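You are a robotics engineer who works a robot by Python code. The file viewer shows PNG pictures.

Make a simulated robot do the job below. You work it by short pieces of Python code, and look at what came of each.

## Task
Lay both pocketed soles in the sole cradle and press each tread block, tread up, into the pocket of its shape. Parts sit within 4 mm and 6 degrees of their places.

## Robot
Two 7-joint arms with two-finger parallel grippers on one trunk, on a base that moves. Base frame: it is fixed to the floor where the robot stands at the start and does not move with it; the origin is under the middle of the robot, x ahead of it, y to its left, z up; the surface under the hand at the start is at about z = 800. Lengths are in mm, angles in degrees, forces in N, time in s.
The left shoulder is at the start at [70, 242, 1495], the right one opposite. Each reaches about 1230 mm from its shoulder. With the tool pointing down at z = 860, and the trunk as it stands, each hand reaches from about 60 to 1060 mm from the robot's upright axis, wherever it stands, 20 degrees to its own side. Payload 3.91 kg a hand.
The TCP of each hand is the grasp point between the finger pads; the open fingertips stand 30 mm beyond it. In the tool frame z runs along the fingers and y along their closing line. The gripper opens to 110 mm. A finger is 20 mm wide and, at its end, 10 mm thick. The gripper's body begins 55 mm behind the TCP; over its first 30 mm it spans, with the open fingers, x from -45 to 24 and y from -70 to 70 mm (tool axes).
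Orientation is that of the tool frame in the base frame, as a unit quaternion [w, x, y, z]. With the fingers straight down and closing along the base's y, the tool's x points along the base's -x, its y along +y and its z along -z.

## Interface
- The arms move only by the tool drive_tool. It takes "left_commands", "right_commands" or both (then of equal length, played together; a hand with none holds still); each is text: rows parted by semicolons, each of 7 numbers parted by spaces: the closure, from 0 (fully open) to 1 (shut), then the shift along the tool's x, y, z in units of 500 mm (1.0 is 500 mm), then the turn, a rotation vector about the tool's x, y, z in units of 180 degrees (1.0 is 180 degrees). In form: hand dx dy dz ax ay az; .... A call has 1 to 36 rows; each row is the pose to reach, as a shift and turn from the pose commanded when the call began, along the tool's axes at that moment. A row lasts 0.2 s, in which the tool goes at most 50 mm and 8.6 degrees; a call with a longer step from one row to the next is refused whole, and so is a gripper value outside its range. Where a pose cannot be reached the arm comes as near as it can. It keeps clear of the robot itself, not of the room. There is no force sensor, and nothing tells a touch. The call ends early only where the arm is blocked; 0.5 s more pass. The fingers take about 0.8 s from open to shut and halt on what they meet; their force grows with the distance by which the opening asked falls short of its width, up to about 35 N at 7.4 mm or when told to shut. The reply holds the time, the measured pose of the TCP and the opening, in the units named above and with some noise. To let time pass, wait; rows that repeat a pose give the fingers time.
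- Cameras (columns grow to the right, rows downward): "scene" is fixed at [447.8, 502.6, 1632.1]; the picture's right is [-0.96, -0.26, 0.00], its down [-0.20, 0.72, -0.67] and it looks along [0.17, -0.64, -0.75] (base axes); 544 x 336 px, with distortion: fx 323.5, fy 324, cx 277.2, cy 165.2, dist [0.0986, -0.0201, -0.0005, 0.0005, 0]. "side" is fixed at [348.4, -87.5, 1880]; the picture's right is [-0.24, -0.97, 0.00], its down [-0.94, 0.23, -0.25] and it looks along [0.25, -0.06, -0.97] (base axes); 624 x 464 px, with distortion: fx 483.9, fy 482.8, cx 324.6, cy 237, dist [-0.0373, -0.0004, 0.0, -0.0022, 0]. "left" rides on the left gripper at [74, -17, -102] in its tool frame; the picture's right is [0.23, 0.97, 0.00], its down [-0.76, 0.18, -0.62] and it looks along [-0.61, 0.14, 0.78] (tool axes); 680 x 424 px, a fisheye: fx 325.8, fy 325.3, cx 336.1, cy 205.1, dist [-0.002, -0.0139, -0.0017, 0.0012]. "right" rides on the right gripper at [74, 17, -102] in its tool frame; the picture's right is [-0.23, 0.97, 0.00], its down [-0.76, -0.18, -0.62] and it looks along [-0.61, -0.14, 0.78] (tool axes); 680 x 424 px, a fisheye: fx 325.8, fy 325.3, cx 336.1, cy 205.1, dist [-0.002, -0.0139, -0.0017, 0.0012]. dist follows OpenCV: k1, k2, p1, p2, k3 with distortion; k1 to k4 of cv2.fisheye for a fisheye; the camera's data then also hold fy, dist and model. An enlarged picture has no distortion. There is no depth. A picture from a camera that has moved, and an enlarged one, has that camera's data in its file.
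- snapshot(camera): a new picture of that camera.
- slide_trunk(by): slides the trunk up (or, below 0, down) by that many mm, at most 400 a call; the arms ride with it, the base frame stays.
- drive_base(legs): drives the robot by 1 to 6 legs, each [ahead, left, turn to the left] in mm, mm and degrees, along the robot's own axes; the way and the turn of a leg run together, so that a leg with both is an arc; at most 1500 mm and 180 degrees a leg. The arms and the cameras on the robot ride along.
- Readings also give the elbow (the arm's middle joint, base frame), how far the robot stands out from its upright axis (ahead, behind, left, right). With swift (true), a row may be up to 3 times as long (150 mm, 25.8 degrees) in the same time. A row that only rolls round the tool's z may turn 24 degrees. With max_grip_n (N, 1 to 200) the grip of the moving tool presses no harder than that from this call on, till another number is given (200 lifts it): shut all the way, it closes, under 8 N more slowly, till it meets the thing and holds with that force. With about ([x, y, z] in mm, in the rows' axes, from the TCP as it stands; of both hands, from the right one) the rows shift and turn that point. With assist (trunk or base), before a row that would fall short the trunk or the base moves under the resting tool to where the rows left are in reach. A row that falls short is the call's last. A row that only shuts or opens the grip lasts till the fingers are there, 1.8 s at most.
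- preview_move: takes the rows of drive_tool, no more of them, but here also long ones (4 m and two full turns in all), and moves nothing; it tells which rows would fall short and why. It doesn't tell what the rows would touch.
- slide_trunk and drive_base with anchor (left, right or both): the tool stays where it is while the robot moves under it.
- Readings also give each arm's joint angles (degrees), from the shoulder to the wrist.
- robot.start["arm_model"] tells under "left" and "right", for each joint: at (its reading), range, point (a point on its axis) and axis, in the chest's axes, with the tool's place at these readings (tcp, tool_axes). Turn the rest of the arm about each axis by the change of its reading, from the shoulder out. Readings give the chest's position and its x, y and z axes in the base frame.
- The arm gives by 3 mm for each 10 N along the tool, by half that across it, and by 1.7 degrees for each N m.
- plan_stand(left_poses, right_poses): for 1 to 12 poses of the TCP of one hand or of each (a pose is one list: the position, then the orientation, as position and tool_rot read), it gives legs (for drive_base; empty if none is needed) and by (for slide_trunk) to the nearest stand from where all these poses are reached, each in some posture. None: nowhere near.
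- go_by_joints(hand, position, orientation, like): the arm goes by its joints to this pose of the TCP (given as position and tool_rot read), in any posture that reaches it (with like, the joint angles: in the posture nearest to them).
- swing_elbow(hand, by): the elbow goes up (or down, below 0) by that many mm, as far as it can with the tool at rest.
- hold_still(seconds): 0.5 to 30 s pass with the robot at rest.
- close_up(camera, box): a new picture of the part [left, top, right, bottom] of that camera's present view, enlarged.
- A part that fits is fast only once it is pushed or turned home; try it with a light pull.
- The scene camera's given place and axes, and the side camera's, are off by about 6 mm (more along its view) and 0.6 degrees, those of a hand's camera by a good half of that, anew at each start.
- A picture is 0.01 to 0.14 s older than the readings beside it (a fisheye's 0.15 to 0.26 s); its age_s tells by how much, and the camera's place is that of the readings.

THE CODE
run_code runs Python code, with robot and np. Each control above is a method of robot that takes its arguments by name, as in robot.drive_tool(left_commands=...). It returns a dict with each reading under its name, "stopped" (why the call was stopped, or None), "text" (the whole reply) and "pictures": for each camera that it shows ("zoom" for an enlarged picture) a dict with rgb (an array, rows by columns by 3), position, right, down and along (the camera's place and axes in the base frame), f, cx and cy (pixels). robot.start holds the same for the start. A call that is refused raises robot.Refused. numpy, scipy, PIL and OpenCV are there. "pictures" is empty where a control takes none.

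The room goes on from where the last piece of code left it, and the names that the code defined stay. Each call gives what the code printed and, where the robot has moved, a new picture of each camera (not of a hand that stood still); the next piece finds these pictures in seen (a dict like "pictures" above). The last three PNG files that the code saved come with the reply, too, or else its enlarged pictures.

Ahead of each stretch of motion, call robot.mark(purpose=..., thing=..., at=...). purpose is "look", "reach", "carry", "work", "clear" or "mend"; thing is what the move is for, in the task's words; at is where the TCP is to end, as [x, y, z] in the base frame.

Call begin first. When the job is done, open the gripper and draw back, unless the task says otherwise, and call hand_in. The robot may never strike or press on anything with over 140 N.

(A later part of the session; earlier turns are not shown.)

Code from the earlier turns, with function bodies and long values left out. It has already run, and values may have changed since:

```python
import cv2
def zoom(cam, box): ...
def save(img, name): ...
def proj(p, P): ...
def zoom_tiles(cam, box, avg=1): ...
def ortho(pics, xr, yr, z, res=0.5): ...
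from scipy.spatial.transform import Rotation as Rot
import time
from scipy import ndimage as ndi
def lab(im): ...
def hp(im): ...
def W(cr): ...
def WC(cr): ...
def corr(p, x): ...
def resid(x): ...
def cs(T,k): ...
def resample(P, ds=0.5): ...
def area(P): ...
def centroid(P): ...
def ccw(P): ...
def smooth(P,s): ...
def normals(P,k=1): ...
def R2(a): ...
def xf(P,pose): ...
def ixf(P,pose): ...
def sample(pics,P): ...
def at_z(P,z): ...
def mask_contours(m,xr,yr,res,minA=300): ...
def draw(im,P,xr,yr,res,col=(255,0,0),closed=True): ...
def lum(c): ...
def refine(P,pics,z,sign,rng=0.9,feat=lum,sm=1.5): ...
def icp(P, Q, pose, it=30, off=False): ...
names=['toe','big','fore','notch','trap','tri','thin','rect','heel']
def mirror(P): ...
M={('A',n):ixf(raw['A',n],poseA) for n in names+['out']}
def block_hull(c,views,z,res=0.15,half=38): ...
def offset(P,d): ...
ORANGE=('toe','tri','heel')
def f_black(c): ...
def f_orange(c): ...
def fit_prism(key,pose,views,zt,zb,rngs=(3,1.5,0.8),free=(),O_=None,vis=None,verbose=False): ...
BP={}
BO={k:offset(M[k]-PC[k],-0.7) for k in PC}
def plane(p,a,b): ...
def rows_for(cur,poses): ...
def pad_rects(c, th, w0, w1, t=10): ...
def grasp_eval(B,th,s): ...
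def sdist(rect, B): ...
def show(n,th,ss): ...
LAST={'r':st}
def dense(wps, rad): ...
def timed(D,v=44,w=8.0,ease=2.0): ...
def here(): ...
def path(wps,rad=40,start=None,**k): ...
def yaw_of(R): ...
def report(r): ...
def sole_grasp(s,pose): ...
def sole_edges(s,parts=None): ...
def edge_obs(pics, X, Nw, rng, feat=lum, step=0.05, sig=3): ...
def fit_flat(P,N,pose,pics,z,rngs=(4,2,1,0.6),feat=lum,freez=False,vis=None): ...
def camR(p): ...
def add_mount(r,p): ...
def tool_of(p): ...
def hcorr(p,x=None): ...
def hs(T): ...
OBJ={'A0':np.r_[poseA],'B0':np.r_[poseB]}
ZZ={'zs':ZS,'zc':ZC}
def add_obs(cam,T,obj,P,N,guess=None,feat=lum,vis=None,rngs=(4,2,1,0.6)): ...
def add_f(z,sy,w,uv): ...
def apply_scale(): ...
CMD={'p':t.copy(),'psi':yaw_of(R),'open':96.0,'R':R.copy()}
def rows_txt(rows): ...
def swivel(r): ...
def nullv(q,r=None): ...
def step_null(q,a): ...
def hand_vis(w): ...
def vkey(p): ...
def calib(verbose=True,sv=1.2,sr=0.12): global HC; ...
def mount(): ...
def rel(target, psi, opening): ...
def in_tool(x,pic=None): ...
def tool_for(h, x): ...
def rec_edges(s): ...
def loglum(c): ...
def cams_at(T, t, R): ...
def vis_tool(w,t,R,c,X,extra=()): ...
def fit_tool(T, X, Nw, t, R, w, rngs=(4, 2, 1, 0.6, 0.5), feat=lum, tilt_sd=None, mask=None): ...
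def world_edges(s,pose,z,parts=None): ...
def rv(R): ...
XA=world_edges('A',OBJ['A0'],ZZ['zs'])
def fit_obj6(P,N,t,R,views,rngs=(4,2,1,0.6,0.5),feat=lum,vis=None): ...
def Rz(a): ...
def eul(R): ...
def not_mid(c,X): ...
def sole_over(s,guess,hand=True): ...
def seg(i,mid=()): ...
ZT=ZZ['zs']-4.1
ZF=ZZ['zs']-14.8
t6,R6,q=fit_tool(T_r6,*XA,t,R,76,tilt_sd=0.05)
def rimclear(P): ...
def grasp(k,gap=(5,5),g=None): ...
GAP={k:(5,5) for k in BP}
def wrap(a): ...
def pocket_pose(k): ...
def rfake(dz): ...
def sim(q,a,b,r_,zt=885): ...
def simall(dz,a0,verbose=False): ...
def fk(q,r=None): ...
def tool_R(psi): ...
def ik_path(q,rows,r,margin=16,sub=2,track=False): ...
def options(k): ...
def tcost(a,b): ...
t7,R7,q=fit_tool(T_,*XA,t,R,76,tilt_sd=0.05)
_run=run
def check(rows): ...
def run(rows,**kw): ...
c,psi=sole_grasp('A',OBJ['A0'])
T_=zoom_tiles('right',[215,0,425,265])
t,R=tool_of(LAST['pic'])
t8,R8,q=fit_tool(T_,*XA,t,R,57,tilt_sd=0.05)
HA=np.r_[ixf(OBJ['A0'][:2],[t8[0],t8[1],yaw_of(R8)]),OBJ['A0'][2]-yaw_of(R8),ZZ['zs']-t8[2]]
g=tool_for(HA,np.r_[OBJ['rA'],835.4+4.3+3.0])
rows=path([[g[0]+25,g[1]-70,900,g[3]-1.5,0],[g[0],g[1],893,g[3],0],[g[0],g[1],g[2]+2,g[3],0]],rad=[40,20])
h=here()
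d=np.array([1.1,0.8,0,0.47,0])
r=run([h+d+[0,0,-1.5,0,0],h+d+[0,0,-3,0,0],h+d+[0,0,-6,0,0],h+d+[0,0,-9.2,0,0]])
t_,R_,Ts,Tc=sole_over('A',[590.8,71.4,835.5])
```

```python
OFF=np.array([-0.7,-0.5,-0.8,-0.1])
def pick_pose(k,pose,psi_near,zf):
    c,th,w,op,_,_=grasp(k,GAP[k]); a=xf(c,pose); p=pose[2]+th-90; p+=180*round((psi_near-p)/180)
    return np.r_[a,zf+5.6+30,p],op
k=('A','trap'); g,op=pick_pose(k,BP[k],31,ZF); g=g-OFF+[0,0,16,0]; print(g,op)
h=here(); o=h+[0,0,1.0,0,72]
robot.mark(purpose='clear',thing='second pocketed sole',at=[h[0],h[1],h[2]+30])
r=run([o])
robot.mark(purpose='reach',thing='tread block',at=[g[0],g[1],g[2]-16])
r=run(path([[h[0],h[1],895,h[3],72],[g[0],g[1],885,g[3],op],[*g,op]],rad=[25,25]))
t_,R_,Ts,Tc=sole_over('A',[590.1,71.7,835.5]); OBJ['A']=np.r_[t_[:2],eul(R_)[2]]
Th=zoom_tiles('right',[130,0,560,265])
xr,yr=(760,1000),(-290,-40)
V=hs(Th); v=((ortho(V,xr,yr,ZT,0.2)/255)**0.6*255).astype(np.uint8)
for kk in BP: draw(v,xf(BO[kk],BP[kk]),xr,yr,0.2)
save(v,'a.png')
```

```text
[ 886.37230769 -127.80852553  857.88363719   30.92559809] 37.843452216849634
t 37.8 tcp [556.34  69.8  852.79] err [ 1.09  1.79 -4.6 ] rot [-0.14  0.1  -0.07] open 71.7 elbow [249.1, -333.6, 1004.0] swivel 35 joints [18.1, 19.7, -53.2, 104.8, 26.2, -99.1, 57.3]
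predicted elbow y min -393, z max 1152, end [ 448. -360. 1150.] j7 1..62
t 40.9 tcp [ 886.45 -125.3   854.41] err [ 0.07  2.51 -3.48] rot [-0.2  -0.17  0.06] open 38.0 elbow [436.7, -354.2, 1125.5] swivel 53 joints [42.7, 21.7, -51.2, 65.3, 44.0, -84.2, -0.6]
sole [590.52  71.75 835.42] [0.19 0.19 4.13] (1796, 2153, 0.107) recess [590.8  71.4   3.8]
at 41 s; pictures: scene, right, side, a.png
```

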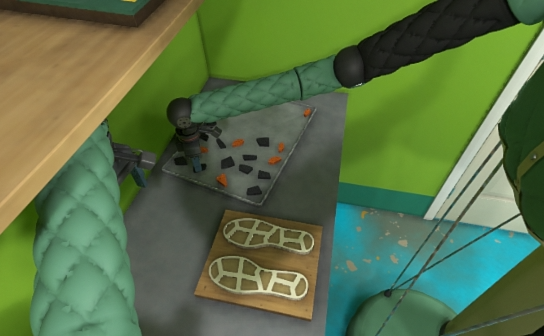

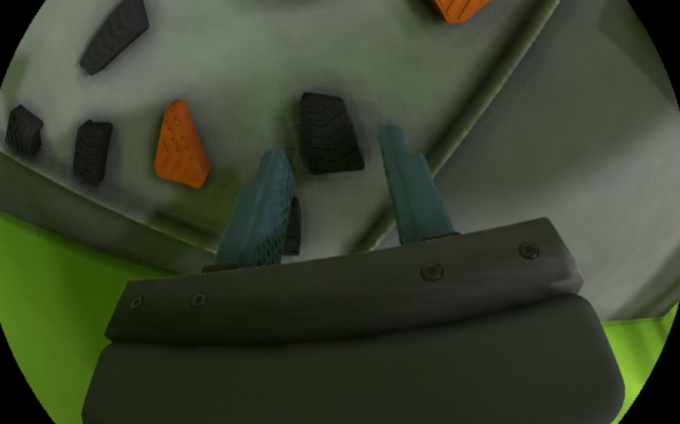

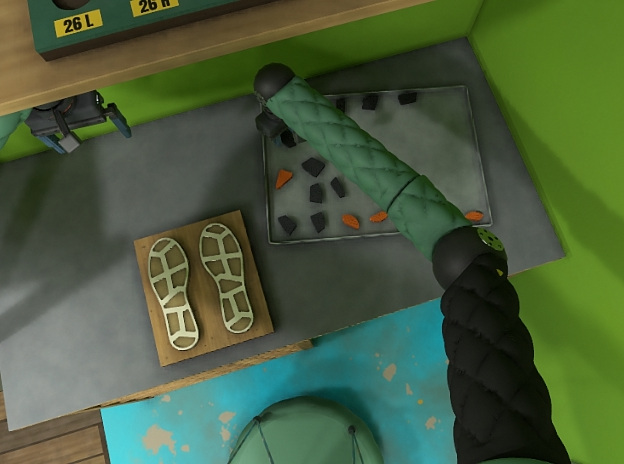

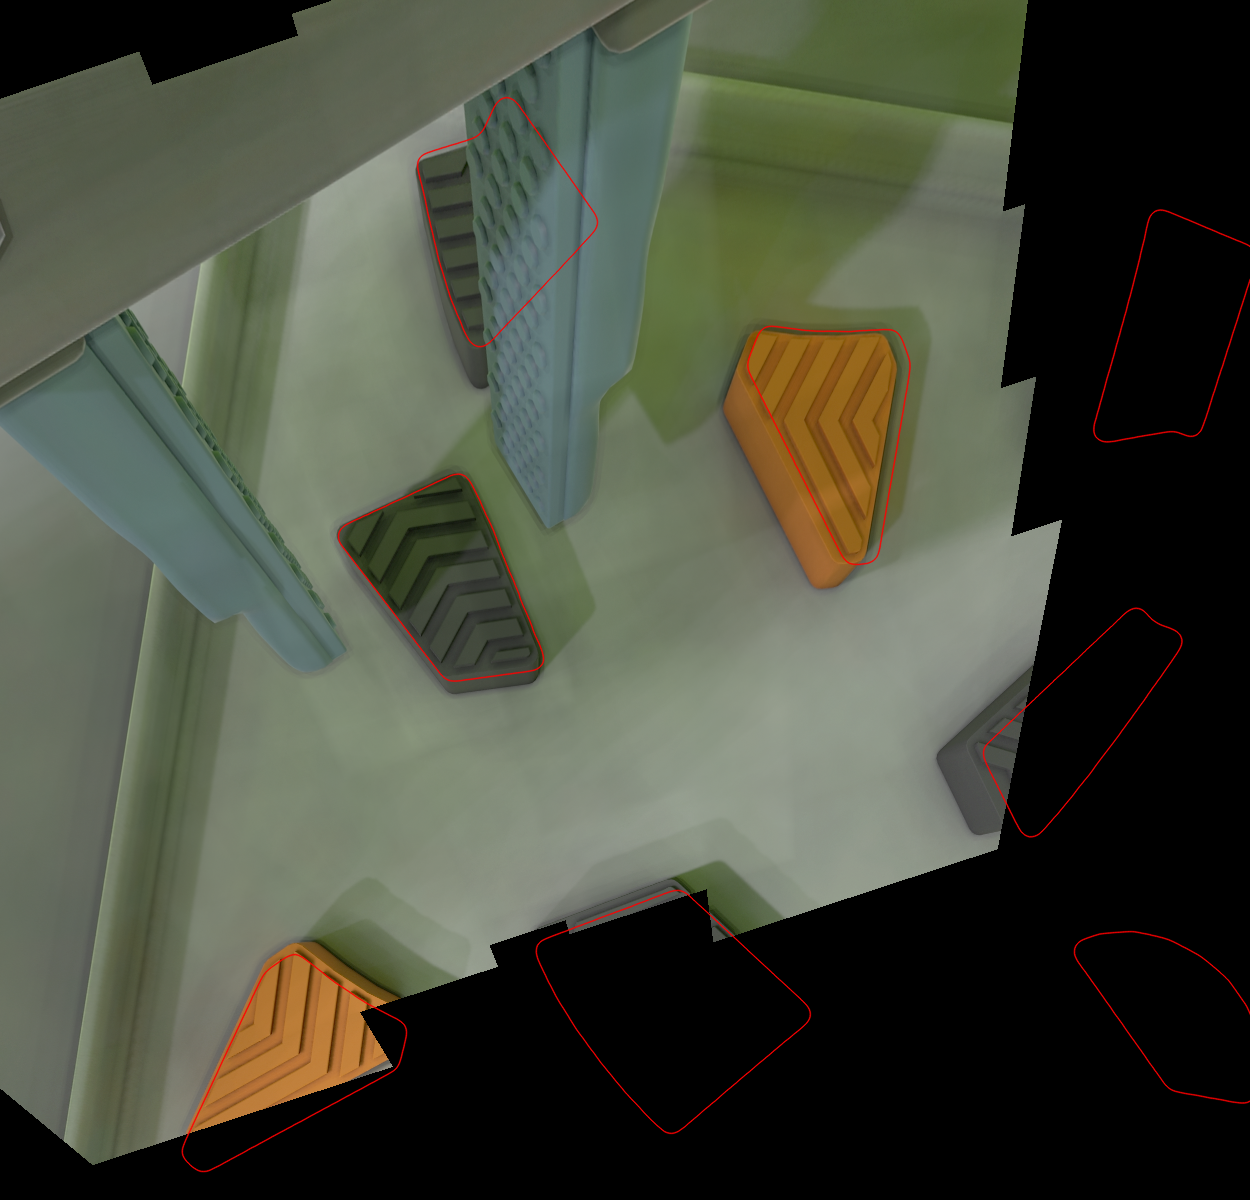

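```python
def sil(k,pose,zt,zb,c,step=2):
    P=BO[k]; N=(normals(P,2)@R2(pose[2]).T)[::step]; X=xf(P[::step],pose)
    f=((c[:2]-X)*N).sum(1)>0
    return np.c_[X,np.where(f,zb,zt)],at_z(N,0)
def hidden_by(k,pose,zt,zb,c,X,grow=0.6):
    # is X hidden from c by this prism (grown a little)?
    poly=xf(BO[k]+grow*normals(BO[k],2),pose)[::3].astype(np.float32).reshape(-1,1,2); out=np.zeros(len(X),bool)
    for z in np.linspace(zt,zb,6):
        s=(z-c[2])/(X[:,2]-c[2]); Q=c[:2]+(X[:,:2]-c[:2])*s[:,None]
        m=(np.linalg.norm(Q-pose[:2],axis=1)<36)&(s<=1.002)&~out
        for i in np.nonzero(m)[0]: out[i]=cv2.pointPolygonTest(poly,(float(Q[i,0]),float(Q[i,1])),False)>0
    return out
def featof(k): return f_orange if k[1] in ORANGE else f_black
def robust(J,d,wt,rng,Pj=None,pr=None):
    dx=np.zeros(J.shape[1])
    for it in range(15):
        e=d-J@dx; w2=wt/np.sqrt(1+(e/max(0.1,rng*0.2))**2)**(1 if it<5 else 2)
        A=J*w2[:,None]; b=d*w2
        if Pj is not None: A=np.vstack([A,Pj]); b=np.r_[b,pr]
        dx=np.linalg.lstsq(A,b,rcond=None)[0]
    e=d-J@dx; good=(np.abs(e)<0.25)&(wt>0.2)
    return dx,e,(int(good.sum()),int((wt>0).sum()),round(float(e[good].std()),3))
def fit_tool2(T,groups,t,R,w,rngs=(4,2.5,1.5,0.8,0.6),tilt_sd=0.03,yaw_sd=0.1,z_sd=None):
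    t=np.array(t,float); R0=R.copy(); t0=t.copy()
    for rng in rngs:
        pics=cams_at(T,t,R); c=pics[0]['position']; JJ=[];dd=[];ww=[]
        for X,Nw,feat in groups(c,t,R):
            ok=vis_tool(w,t,R,c,X); X,Nw=X[ok],Nw[ok]
            if len(X)<5: continue
            d,wt=edge_obs(pics,X,Nw,rng,feat); v=X-c; m=Nw.copy(); m[:,2]=-(v[:,:2]*Nw[:,:2]).sum(1)/v[:,2]
            JJ.append(-np.c_[m,np.radians(1)*np.cross(X-t,m)]); dd.append(d); ww.append(wt)
        e0=np.degrees(Rot.from_matrix(R@R0.T).as_rotvec()); pw=np.array([0,0,0.3/z_sd if z_sd else (0.5 if rng>2 else 0),0.6/tilt_sd,0.6/tilt_sd,0.6/yaw_sd])
        dx,e,q=robust(np.vstack(JJ),np.concatenate(dd),np.concatenate(ww),rng,np.diag(pw),-pw*np.r_[t-t0,e0])
        t+=dx[:3]; R=Rot.from_rotvec(np.radians(dx[3:])).as_matrix()@R
    return t,R,q
TRAY=set(BP)
def tray_groups(c,t,R):
    return [(*sil(k,BP[k],ZT,ZF,c),featof(k)) for k in TRAY if np.linalg.norm(BP[k][:2]-t[:2])<190]
Th=zoom_tiles('right',[60,0,560,265])
R=tool_of(LAST['pic'])[1]; t9,R9,q=fit_tool2(Th,tray_groups,CMD['p']+OFF[:3],R,38); print(t9.round(2),rv(R9),q,'minus cmd',(t9-CMD['p']).round(2), 'reading',LAST['r']['right_position'])
V=cams_at(Th,t9,R9)
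for kk in [('A','trap'),('B','tri'),('B','thin'),('B','rect')]:
    for fr in ((),(3,),(4,5)):
        x,q=fit_prism(kk,BP[kk],[V],ZT,ZF,(1.5,0.8,0.6,0.6),free=fr); print(kk,(x-np.r_[BP[kk],0,0,0]).round(2),round(q,2))
xr,yr=(840,950),(-240,-90)
v=((ortho(V,xr,yr,ZT,0.1)/255)**0.55*255).astype(np.uint8)
for kk in BP: draw(v,xf(BO[kk],BP[kk]),xr,yr,0.1)
save(v,'a.png')
```

```text
[ 884.31 -126.23  857.67] [-0.2  -0.17 31.  ] (413, 589, 0.112) minus cmd [-2.06  1.58 -0.21] reading [884.9, -125.3, 855.1]
('A', 'trap') [ 0.37 -0.83 -0.47  0.    0.    0.  ] 0.83
('A', 'trap') [ 0.32 -0.88 -0.64  0.06  0.    0.  ] 0.82
('A', 'trap') [ 2.03 -0.47  0.07  0.   -2.41 -5.62] 0.84
('B', 'tri') [-0.19  0.1  -0.04  0.    0.    0.  ] 1.0
('B', 'tri') [-0.18  0.15  0.13  0.09  0.    0.  ] 1.0
('B', 'tri') [-0.61  0.37  0.15  0.    0.62  0.52] 1.0
('B', 'thin') [ 0.05  0.23 -0.95  0.    0.    0.  ] 0.94
('B', 'thin') [ 0.03  0.2  -0.94  0.04  0.    0.  ] 0.94
('B', 'thin') [-0.24  0.88 -0.95  0.    0.83  1.12] 0.96
('B', 'rect') [ 0.04 -0.14 -0.4   0.    0.    0.  ] 0.84
('B', 'rect') [ 0.1  -0.18 -0.38  0.06  0.    0.  ] 0.84
('B', 'rect') [-0.57  0.57 -0.36  0.    0.85  0.95] 0.84
at 41 s; pictures: a.png
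```

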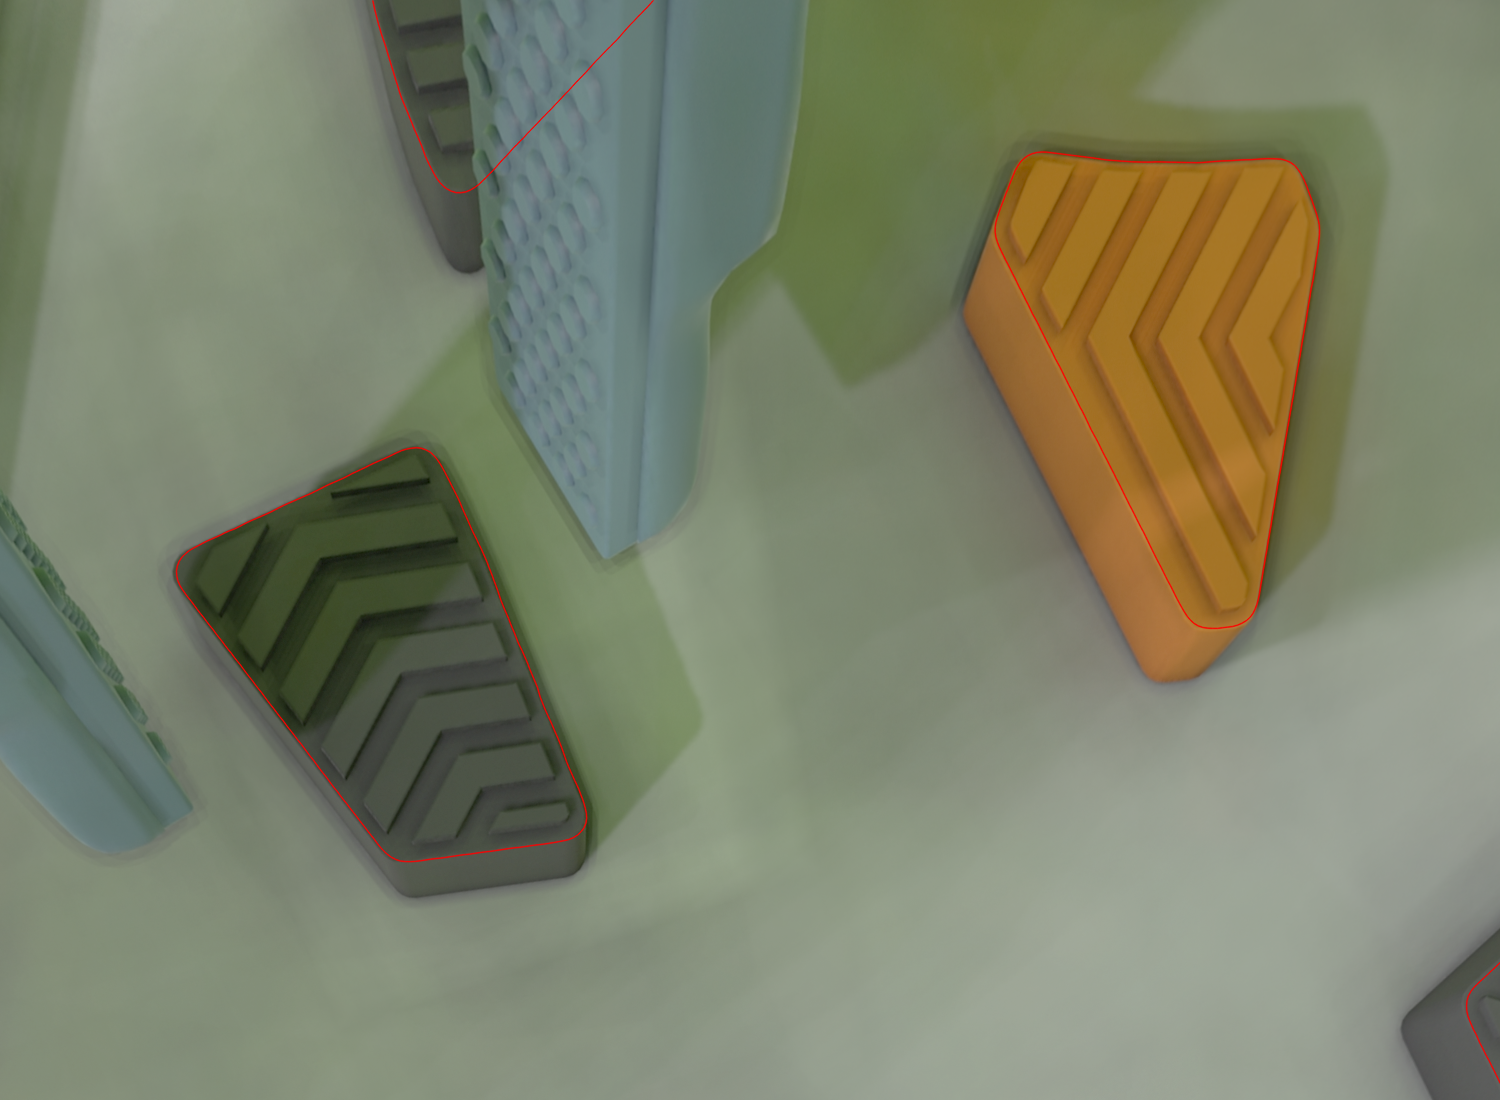

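```python
def zoom_at(X,t,R,pad=8,cam='right'):
    p=cams_at([LAST['pic']],t,R)[0]; uv=proj(p,X); lo=uv.min(0)-pad; hi=uv.max(0)+pad; c=(lo+hi)/2; s=max((hi-lo).max(),100)/2
    return zoom('right',[max(c[0]-s,0),max(c[1]-s,0),min(c[0]+s,680),min(c[1]+s,424)])
def overlay(p,curves,gamma=0.6,up=1):
    v=((p['rgb']/255)**gamma*255).astype(np.uint8).copy()
    if up!=1: v=cv2.resize(v,None,fx=up,fy=up,interpolation=cv2.INTER_CUBIC)
    for X,col in curves:
        for u in (proj(p,X)+0.5)*up-0.5: cv2.circle(v,(int(round(u[0]*16)),int(round(u[1]*16))),14,col,-1,cv2.LINE_AA,4)
    return v
k=('A','trap'); z=zoom_at(at_z(xf(BO[k],BP[k]),ZT),t9,R9,15); p=cams_at([z],t9,R9)[0]
x,q=fit_prism(k,BP[k],[[p]],ZT,ZF,(1.5,0.8,0.6,0.6)); print(x[:3]-BP[k],q,z['f'],z['cx'],z['cy'])
save(overlay(p,[(sil(k,BP[k],ZT,ZF,p['position'])[0],(255,0,0)),(sil(k,x[:3],ZT,ZF,p['position'])[0],(255,255,0))],up=2),'a.png')
```

```text
[ 0.33036883 -0.83116325 -0.61791117] 0.7857142857142857 1969.0 366.7 777.5
at 41 s; pictures: a.png
```

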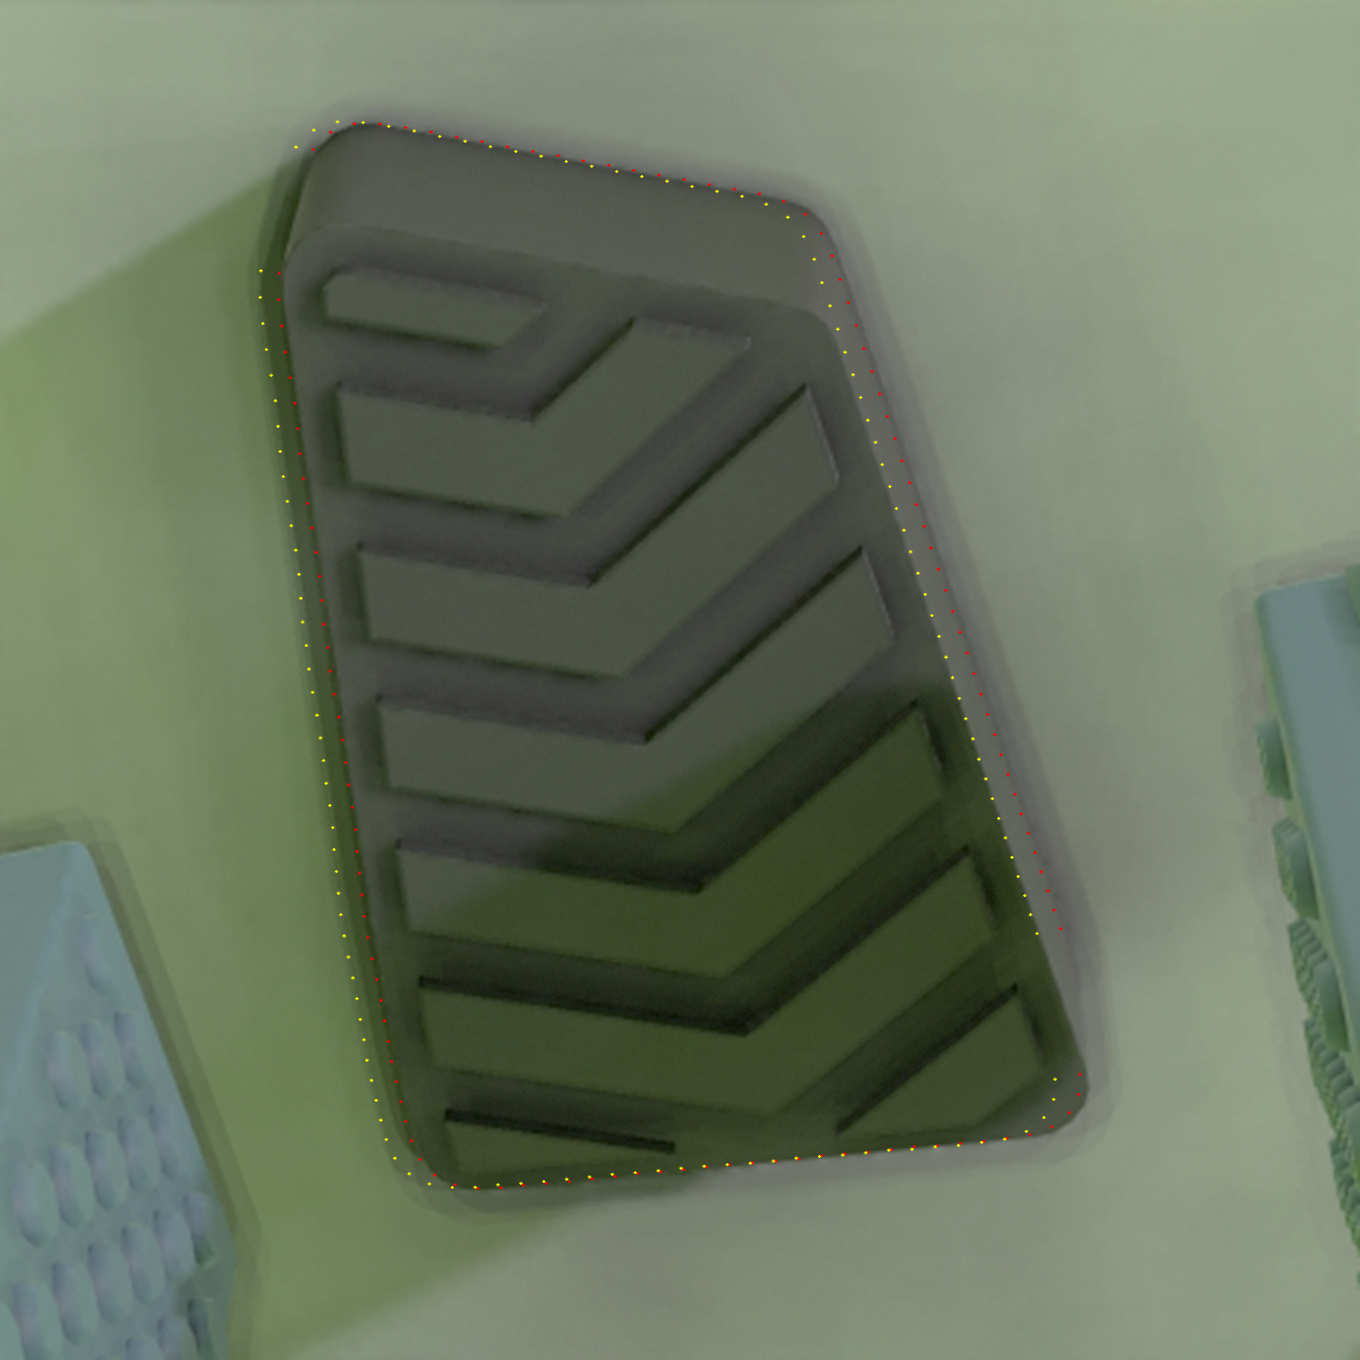

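```python
def prism_curves(k,pose,zt,zb,c,step=1):
    P=BO[k]; N=(normals(P,2)@R2(pose[2]).T)[::step]; X=xf(P[::step],pose)
    kk=((c[:2]-X)*N).sum(1)/(c[2]-zt); f=kk*(zt-zb)>0.35
    Xs=np.vstack([at_z(X,zt),at_z(X[f],zb)]); Ns=at_z(np.vstack([N,N[f]]),0)
    silh=np.r_[~f,np.ones(f.sum(),bool)]
    return Xs,Ns,silh
def profiles(pics,X,Nw,rng,step=0.05):
    ts=np.arange(-rng,rng+1e-6,step)
    v=sample(pics,X[:,None]+ts[None,:,None]*Nw[:,None]); ok=~np.isnan(v).any((1,2))
    v=np.log(np.nan_to_num(v)+12); v=ndi.gaussian_filter1d(v,0.8,axis=0,mode='nearest')
    g=ndi.gaussian_filter1d(v,1.8,axis=1,order=1)/step
    return ts,np.linalg.norm(g,axis=2),ok
def fit_block(k,pose,pics,zt,h=10.7,vis=None,span=(2.0,2.0),yaws=(0,),dzs=(0,),s0=0.35):
    c=pics[0]['position']; best=None
    def stage(p,z,sp,spa,st_,sta):
        X,Nw,_=prism_curves(k,p,z,z-h,c)
        ts,g,ok=profiles(pics,X,Nw,sp*1.42+spa*0.5+0.3)
        if vis is not None: ok&=vis(c,X)
        X,Nw,g=X[ok],Nw[ok],g[ok]; sc=g/(g+s0)
        if st_>0.12: sc=ndi.maximum_filter1d(sc,3,axis=1)
        sc=sc-ndi.uniform_filter1d(sc,21,axis=1,mode='nearest')*0.5
        dd=X[:,:2]-p[:2]; ja=np.radians(1)*(dd[:,0]*Nw[:,1]-dd[:,1]*Nw[:,0])
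        a=np.arange(-sp,sp+1e-6,st_); Gx,Gy=np.meshgrid(a,a,indexing='ij'); base=Gx.ravel()[:,None]*Nw[:,0]+Gy.ravel()[:,None]*Nw[:,1]; out=None; ar=np.arange(len(X))
        for da in np.arange(-spa,spa+1e-6,sta):
            idx=np.clip(np.rint((base+da*ja-ts[0])/0.05).astype(int),0,len(ts)-1); s=sc[ar,idx].mean(1); j=s.argmax()
            if out is None or s[j]>out[0]: out=(s[j],p+[Gx.ravel()[j],Gy.ravel()[j],da],z,len(X))
        return out
    cands=[]
    for ya in yaws:
        o=stage(np.asarray(pose[:3],float)+[0,0,ya],zt,span[0],span[1],0.15,0.4); cands.append(o)
    o=max(cands,key=lambda t:t[0]); o=stage(o[1],zt,0.6,1.2,0.06,0.15); res=[]
    for dz in dzs:
        p=o[1].copy(); p[:2]+=(c[:2]-p[:2])*dz/(c[2]-zt); res.append(stage(p,zt+dz,0.24,0.4,0.03,0.1))
    o=max(res,key=lambda t:t[0])
    return np.r_[o[1],o[2]],round(float(o[0]),3),o[3],[round(float(r_[0]),3) for r_ in res]
t0=time.time(); V=cams_at(Th,t9,R9)
for kk in [('A','trap'),('B','tri'),('B','thin'),('B','rect')]:
    x,s_,n,ss=fit_block(kk,BP[kk]+[0.7,-0.8,1],V,ZT,dzs=np.arange(-2,2.1,0.5)); print(kk,(x-np.r_[BP[kk],ZT]).round(2),s_,n,ss)
    for h_ in (10.2,10.7,11.2,11.7): print('    ',h_,fit_block(kk,x,V,x[3],h=h_,span=(.6,.8))[1],end='')
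    print()
print(time.time()-t0)
```

```text
('A', 'trap') [-0.23  0.19  0.2   0.5 ] 0.51 362 [0.393, 0.41, 0.436, 0.466, 0.505, 0.51, 0.49, 0.432, 0.426]
     10.2 0.487     10.7 0.509     11.2 0.507     11.7 0.493
('B', 'tri') [-0.07  0.11  0.15  0.  ] 0.495 367 [0.411, 0.449, 0.47, 0.489, 0.495, 0.492, 0.485, 0.477, 0.463]
     10.2 0.452     10.7 0.495     11.2 0.502     11.7 0.477
('B', 'thin') [-0.19  0.6  -1.    0.5 ] 0.538 370 [0.378, 0.441, 0.495, 0.526, 0.535, 0.538, 0.512, 0.469, 0.43]
     10.2 0.525     10.7 0.531     11.2 0.512     11.7 0.474
('B', 'rect') [-0.34  0.28 -0.4   0.5 ] 0.49 391 [0.326, 0.353, 0.41, 0.461, 0.485, 0.49, 0.479, 0.449, 0.4]
     10.2 0.46     10.7 0.492     11.2 0.402     11.7 0.402
2.854398488998413
at 41 s; pictures: none, as the robot has not moved
```

```python
HBK=10.85; TIP=5.6
POSE={'t':t9,'R':R9}
def relw(target,opening):
    # target (x,y,z,psi) in the measured world -> commanded coordinates, from the last measured pose
    return np.r_[CMD['p']+target[:3]-POSE['t'],CMD['psi']+wrap(target[3]-yaw_of(POSE['R'])),opening]
def hand_block(k,pose,zt,t,R,w,yaws=(0,),span=(2,2),dzs=np.arange(-1.5,1.6,0.5),name=None,z=None):
    if z is None: z=zoom_at(np.vstack([at_z(xf(BO[k],pose),zt),at_z(xf(BO[k],pose),zt-HBK)]),t,R,14)
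    p=cams_at([z],t,R)[0]
    x,s_,n,ss=fit_block(k,pose,[p],zt,HBK,vis=lambda c,X:vis_tool(w,t,R,c,X),yaws=yaws,span=span,dzs=dzs)
    X,_,_=prism_curves(k,x[:3],x[3],x[3]-HBK,p['position'],2); X=X[vis_tool(w,t,R,p['position'],X)]
    img=overlay(p,[(X,(255,255,0))],gamma=0.55)
    if name: save(img,name)
    return x,s_,ss,img,z
def to_hand(x,t,R):
    ps=yaw_of(R); return np.r_[ixf(x[:2],[t[0],t[1],ps]),wrap(x[2]-ps),x[3]-t[2]]
def from_hand(h,t,R):
    ps=yaw_of(R); return np.r_[xf(h[:2],[t[0],t[1],ps]),h[2]+ps,h[3]+t[2]]
HELD={}
def grab(k,x):
    g,op=pick_pose(k,x[:3],CMD['psi'],x[3]-HBK); w=relw(g,op); h=here()
    robot.mark(purpose='reach',thing='tread block',at=w[:3].tolist())
    a=w.copy(); a[2]=h[2]-0.3*(h[2]-w[2]); b=w.copy(); b[2]=h[2]-0.75*(h[2]-w[2]); wc=w.copy(); wc[4]=0
    r=run([a,b,w,wc],max_grip_n=18)
    TRAY.discard(k); wd=r['right_opening']; R=tool_of(LAST['pic'])[1]; t=g[:3].copy()
    c,th,w0,op,_,_=grasp(k,(0,0)); guess=np.r_[t[:2]-R2(x[2])@c,x[2]]
    xh,s_,ss,img,z=hand_block(k,guess,x[3],t,R,wd,yaws=(-8,-4,0,4,8),name='a.png',dzs=np.arange(-2,2.1,0.5))
    HELD.update(k=k,h=to_hand(xh,t,R),w=wd,R=R,z=z); POSE.update(t=t,R=R)
    print(k,'width',round(w0,1),'opening',wd,'in hand',HELD['h'].round(2),'vs plan',(xh-np.r_[guess,x[3]]).round(2),'tips above block bottom %.2f'%(-30-HELD['h'][3]+HBK),s_,ss)
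k=('A','trap'); x,s_,ss,img,_=hand_block(k,BP[k],ZT,t9,R9,38); print(x,s_,ss)
grab(k,x)
```

```text
[ 883.72923782 -128.98242061   35.97559809  816.68363719] 0.517 [0.416, 0.425, 0.468, 0.509, 0.517, 0.507, 0.463]
t 42.7 tcp [ 889.03 -128.05  839.21] err [ 1.48  1.56 -2.43] rot [-0.08  0.18  0.03] open 27.1 elbow [435.2, -342.6, 1125.0] swivel 53 joints [42.6, 21.0, -51.2, 62.9, 44.0, -82.9, -1.8]
('A', 'trap') width 27.8 opening 27.1 in hand [ -2.81   0.24   5.14 -24.75] vs plan [-0.77 -0.29  0.1   0.  ] tips above block bottom 5.60 0.523 [0.389, 0.428, 0.486, 0.508, 0.523, 0.489, 0.438, 0.417, 0.387]
at 43 s; pictures: scene, right, side, a.png
```

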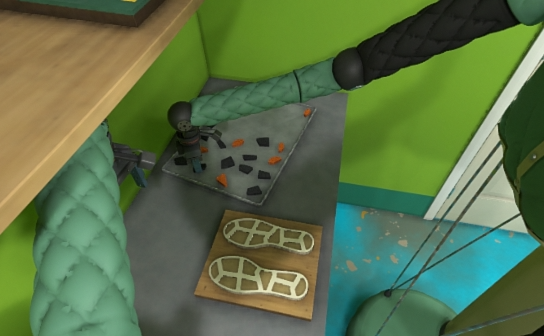

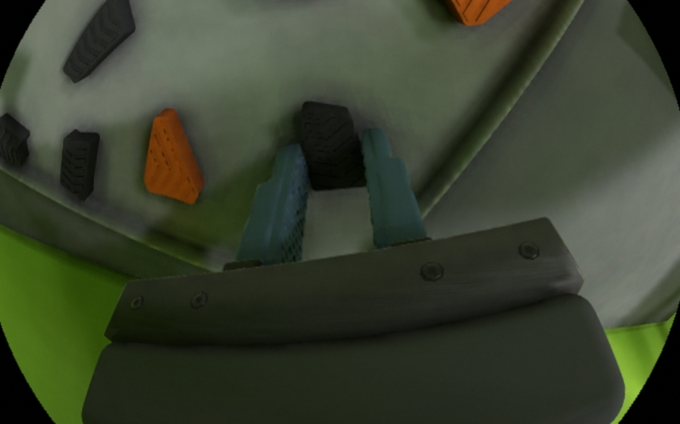

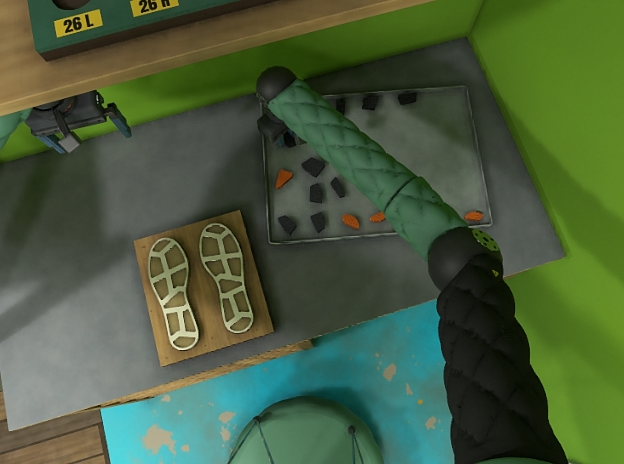

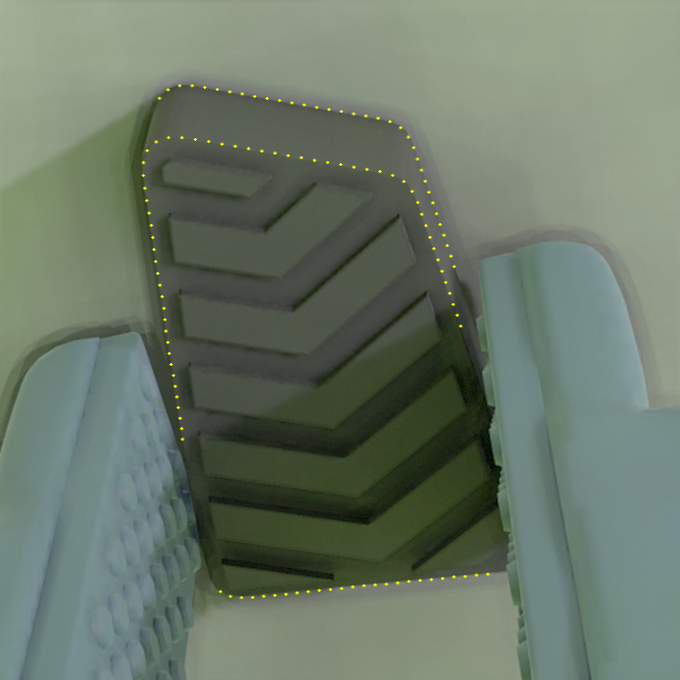

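```python
ZP=835.42; PLACED={}
OFFC=np.array([-0.9,-0.6,-1.0,0.0])
def sole_groups_fn(held_pose=None):
    def groups(c,t,R):
        out=[]
        for s in 'AB':
            X,Nw=world_edges(s,OBJ[s],ZP); ok=np.linalg.norm(X[:,:2]-t[:2],axis=1)<150
            X,Nw=X[ok],Nw[ok]; ok=np.ones(len(X),bool)
            for kk,pp in PLACED.items(): ok&=~hidden_by(kk,pp,ZP+8.2,ZP,c,X,grow=1.6)
            if HELD.get('k'):
                xh=from_hand(HELD['h'],t,R); ok&=~hidden_by(HELD['k'],xh[:3],xh[3]+1,max(xh[3]-HBK,ZP),c,X,grow=1.5)
            out.append((X[ok],Nw[ok],lum))
        return out
    return groups
def sole_tiles(t,R,rad=95):
    X=np.vstack([at_z(xf(M[s,'out'],OBJ[s]),ZP) for s in 'AB']+[at_z(xf(M[s,n],OBJ[s]),ZP) for s in 'AB' for n in names]); X=X[np.linalg.norm(X[:,:2]-t[:2],axis=1)<rad+40]
    uv=proj(cams_at([LAST['pic']],t,R)[0],X); T=[]
    for x0 in range(100,560,115):
        for y0 in (0,135):
            if ((uv[:,0]>x0+5)&(uv[:,0]<x0+125)&(uv[:,1]>y0)&(uv[:,1]<min(y0+135,262))).sum()>30: T.append(zoom('right',[x0,y0,x0+130,y0+145]))
    return T
def locate(guess,w,rngs=(4,2.5,1.5,0.8,0.6)):
    R=tool_of(LAST['pic'])[1]; T=sole_tiles(guess,R)
    t,R,q=fit_tool2(T,sole_groups_fn(),guess,R,w,rngs=rngs,tilt_sd=0.05,yaw_sd=0.15)
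    POSE.update(t=t,R=R,T=T); TRACK.append((CMD['p'].copy(),CMD['psi'],t.copy(),rv(R),np.array(LAST['r']['right_joint angles'])))
    print('tool',t.round(2),rv(R),q,'minus cmd',(t-CMD['p']).round(2),round(wrap(yaw_of(R)-CMD['psi']),2)); return t,R
TRACK=[]
def look_over(guess,name='a.png',remeasure=True):
    k=HELD['k']; w=LAST['r']['right_opening']; t,R=locate(guess,w)
    xh=from_hand(HELD['h'],t,R)
    x,s_,ss,img,z=hand_block(k,xh[:3],xh[3],t,R,w,span=(1.0,2.0),dzs=np.arange(-1,1.1,0.5))
    print('in hand change',(to_hand(x,t,R)-HELD['h']).round(2),s_,ss)
    pp=pocket_pose(k); d=np.r_[pp[:2]-x[:2],wrap(pp[2]-x[2])]
    print('to pocket',d.round(2),'bottom above sole %.2f'%(x[3]-HBK-ZP))
    p=cams_at([z],t,R)[0]; X=at_z(xf(M[k],OBJ[k[0]]),ZP)[::2]
    for u in proj(p,X): cv2.circle(img,(int(u[0]),int(u[1])),1,(255,0,0),-1)
    if name: save(img,name)
    return x
def carry(psi_place,hover=4.0,zt=893):
    k=HELD['k']; pp=pocket_pose(k); g=tool_for(HELD['h'],np.r_[pp,ZP+hover+HBK]); g[3]=psi_place+wrap(g[3]-psi_place)
    w=np.r_[g-OFFC,0]; h=here(); dpsi=w[3]-h[3]
    robot.mark(purpose='carry',thing='tread block',at=[w[0],w[1],w[2]-hover-4])
    up=[h[0],h[1],zt-8,h[3],0]; ov=[w[0],w[1],zt+4,w[3],0]
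    run(path([up,ov,w],rad=[22,14]))
    return look_over(g[:3])
x=carry(-1)
```

```text
predicted elbow y min -370, z max 1131, end [ 311. -353. 1036.] j7 -1..58
t 45.4 tcp [606.95  51.8  872.25] err [ 1.28  0.96 -3.77] rot [-0.2  -0.09  0.01] open 27.1 elbow [286.0, -335.7, 1018.6] swivel 38 joints [22.2, 20.2, -51.8, 102.2, 29.6, -99.3, 54.2]
tool [605.13  50.69 875.38] [-0.21 -0.09 -0.97] (652, 718, 0.104) minus cmd [-0.54 -0.15 -0.64] 0.05
in hand change [ 0.11 -0.25  0.    0.  ] 0.552 [0.494, 0.535, 0.552, 0.544, 0.508]
to pocket [-0.47 -0.2  -0.05] bottom above sole 4.36
at 45 s; pictures: scene, right, side, a.png
```

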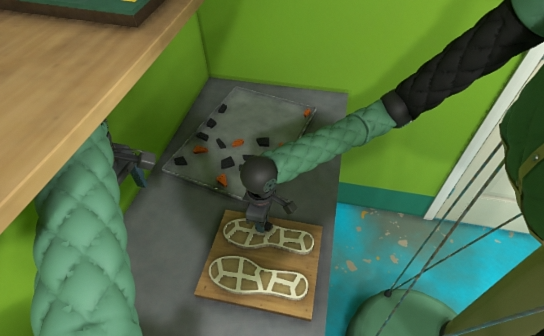

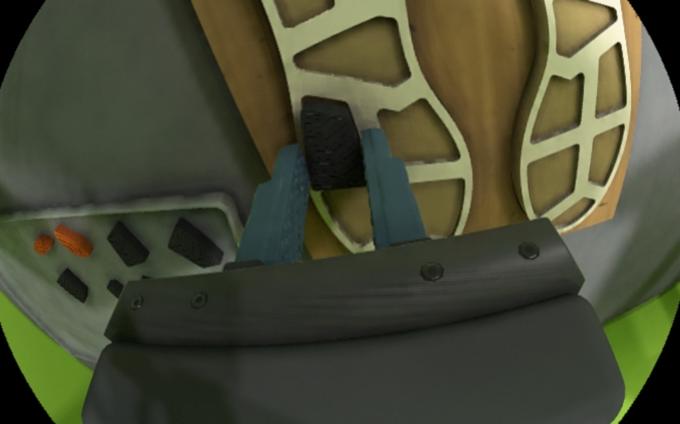

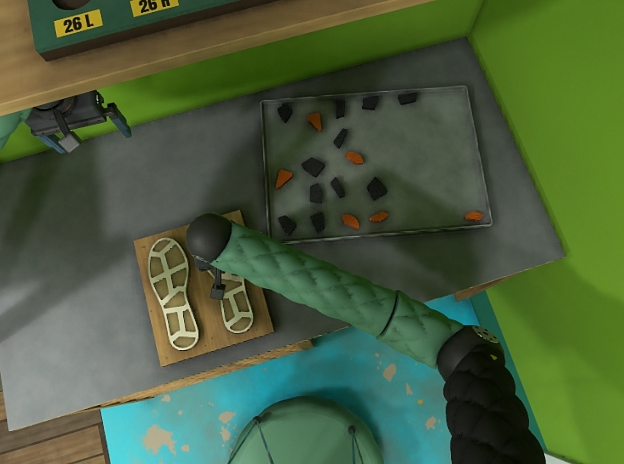

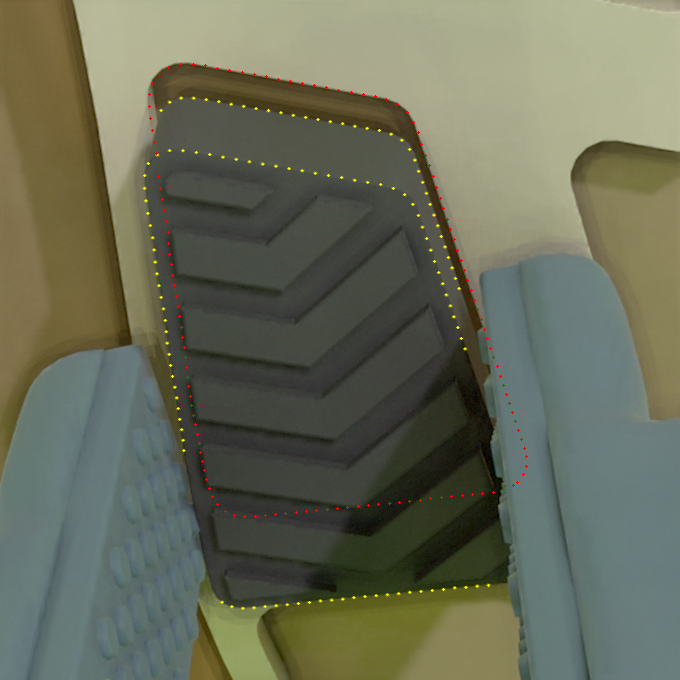

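```python
def lower(x,depth=4.8,gain=1.0):
    k=HELD['k']; pp=pocket_pose(k); hh=to_hand(x,POSE['t'],POSE['R']); HELD['h']=hh
    g=tool_for(hh,np.r_[pp,ZP-depth+HBK]); w=relw(g,0); h=here(); gap=x[3]-HBK-ZP
    w[:2]=h[:2]+(w[:2]-h[:2])*gain
    a=w.copy(); a[2]=h[2]-max(gap-1.5,0)*0.7; b=w.copy(); b[2]=h[2]-gap-min(1.0,depth); 
    run([a,b,w] if depth>1 else [a,w])
    return look_over(g[:3])
x=lower(x)
```

```text
t 46.1 tcp [605.63  51.48 865.07] err [ 0.42  0.84 -1.79] rot [-0.21 -0.11  0.22] open 27.1 elbow [282.3, -337.5, 1016.5] swivel 38 joints [21.9, 20.1, -51.9, 101.6, 29.3, -98.6, 54.0]
tool [604.71  50.38 870.26] [-0.22 -0.11 -0.89] (671, 688, 0.104) minus cmd [-0.49 -0.26  3.39] 0.17
in hand change [ 0.05 -0.01  0.    0.  ] 0.499 [0.433, 0.48, 0.499, 0.498, 0.455]
to pocket [-0.1   0.13 -0.12] bottom above sole -0.76
at 46 s; pictures: scene, right, side, a.png
```

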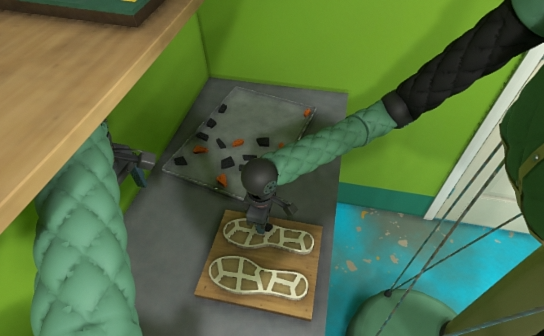

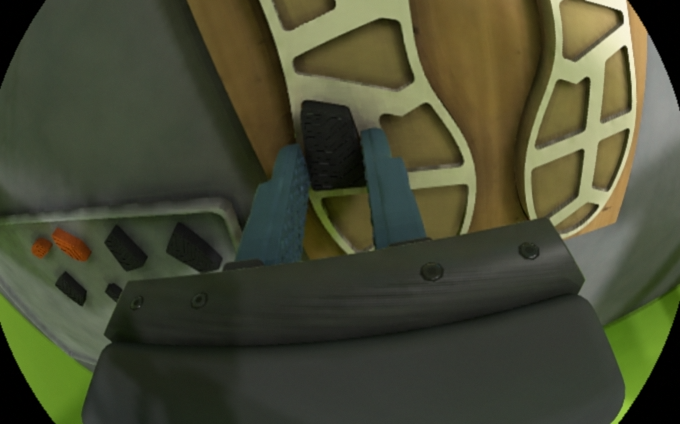

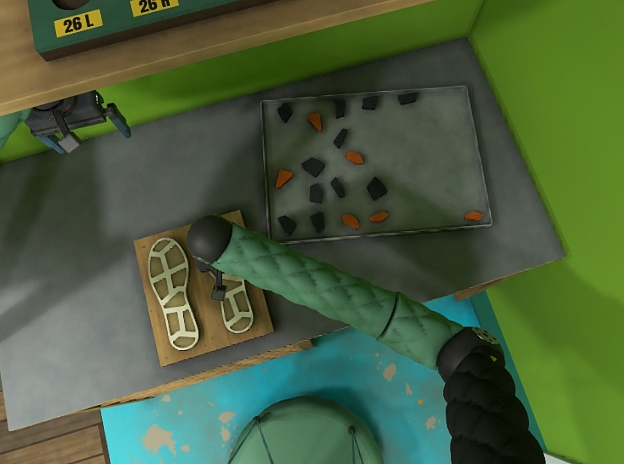

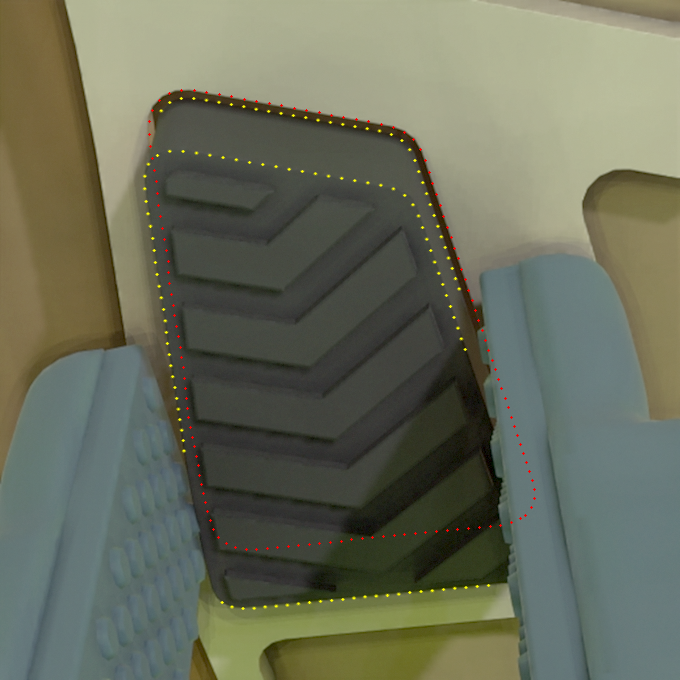

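```python
h=here()
robot.mark(purpose='work',thing='tread block',at=[h[0],h[1],h[2]])
run([h+[0,0,-2,0,0],h+[0,0,-4,0,0],h+[0,0,-6,0,0]],max_grip_n=35)
x=look_over(POSE['t']+[0,0,-1.5])
```

```text
t 47.0 tcp [604.58  52.91 865.81] err [-0.62  2.27  4.95] rot [-0.44 -0.23  0.  ] open 26.9 elbow [286.0, -334.8, 1017.9] swivel 38 joints [22.0, 19.9, -52.0, 101.3, 29.0, -98.6, 54.1]
tool [604.21  50.58 867.76] [-0.44 -0.24 -1.13] (626, 675, 0.124) minus cmd [-0.99 -0.06  6.9 ] -0.07
in hand change [ 0.26 -0.09  0.4   0.  ] 0.409 [0.401, 0.407, 0.409, 0.385, 0.358]
to pocket [ 0.19  0.   -0.29] bottom above sole -3.26
at 47 s; pictures: scene, side, a.png
```

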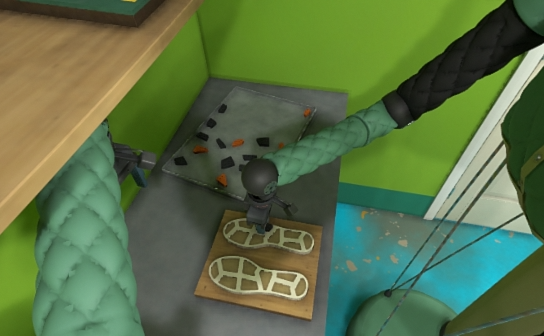

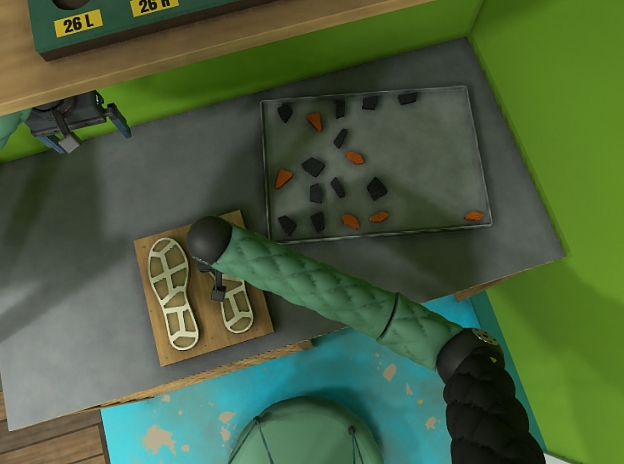

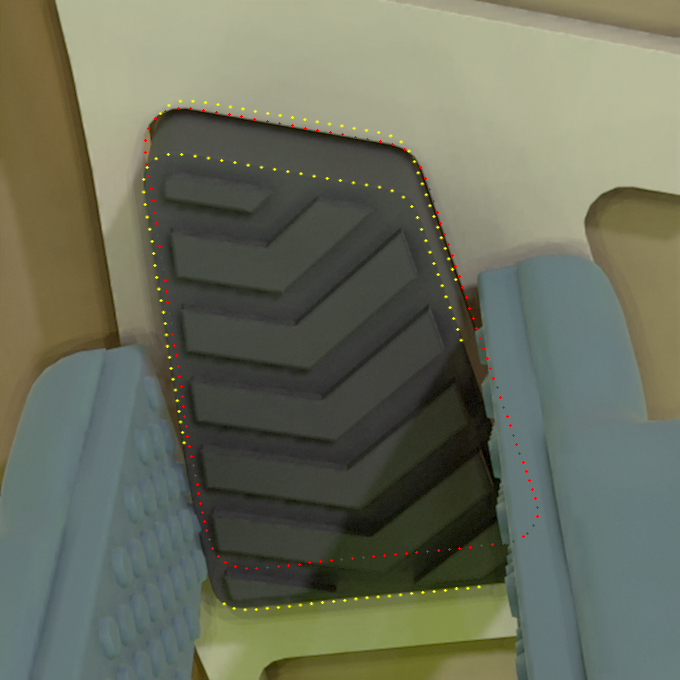

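```python
def pocket_depth(V,keys,t,R,w):
    c=V[0]['position']; ds=np.arange(2.0,6.5,0.1); out=[]
    for k in keys:
        P=xf(M[k],OBJ[k[0]]); N=normals(P,2); kk=-((c[:2]-P)*N).sum(1)/(c[2]-ZP); m=kk>0.3
        m&=vis_tool(w,t,R,c,at_z(P,ZP))&vis_tool(w,t,R,c,at_z(P,ZP-6))
        if m.sum()<15: continue
        dz=np.arange(-1,7.5,0.05); X=np.concatenate([np.repeat(P[m][:,None],len(dz),1),np.broadcast_to((ZP-dz)[None,:,None],(m.sum(),len(dz),1))],-1)
        v=sample(V,X); v=np.nanmean(v,0); ch=(v[:,0]-v[:,2])/v.sum(1); g=ndi.gaussian_filter1d(ch,3,order=1); gl=-ndi.gaussian_filter1d(lum(v),3,order=1)
        sel=dz>2; print(k,m.sum(),'rim at',dz[~sel][gl[~sel].argmax()].round(2),'floor at',dz[sel][g[sel].argmax()].round(2))
V=cams_at(POSE['T'],POSE['t'],POSE['R'])
pocket_depth(V,[('A','big'),('A','notch'),('A','fore'),('A','tri'),('A','toe'),('B','big'),('B','notch')],POSE['t'],POSE['R'],27)
z=zoom('scene',[225,205,300,251]); save((cv2.resize(z['rgb'],None,fx=2,fy=2,interpolation=cv2.INTER_CUBIC)/255)**0.6*255,'a.png')
```

```text
('A', 'big') 46 rim at 0.5 floor at 4.4
('A', 'notch') 58 rim at 0.1 floor at 4.1
('A', 'fore') 61 rim at -0.2 floor at 3.9
('A', 'tri') 108 rim at -0.1 floor at 3.95
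('B', 'big') 73 rim at -0.1 floor at 4.0
('B', 'notch') 134 rim at 0.1 floor at 4.2
at 47 s; pictures: a.png
```

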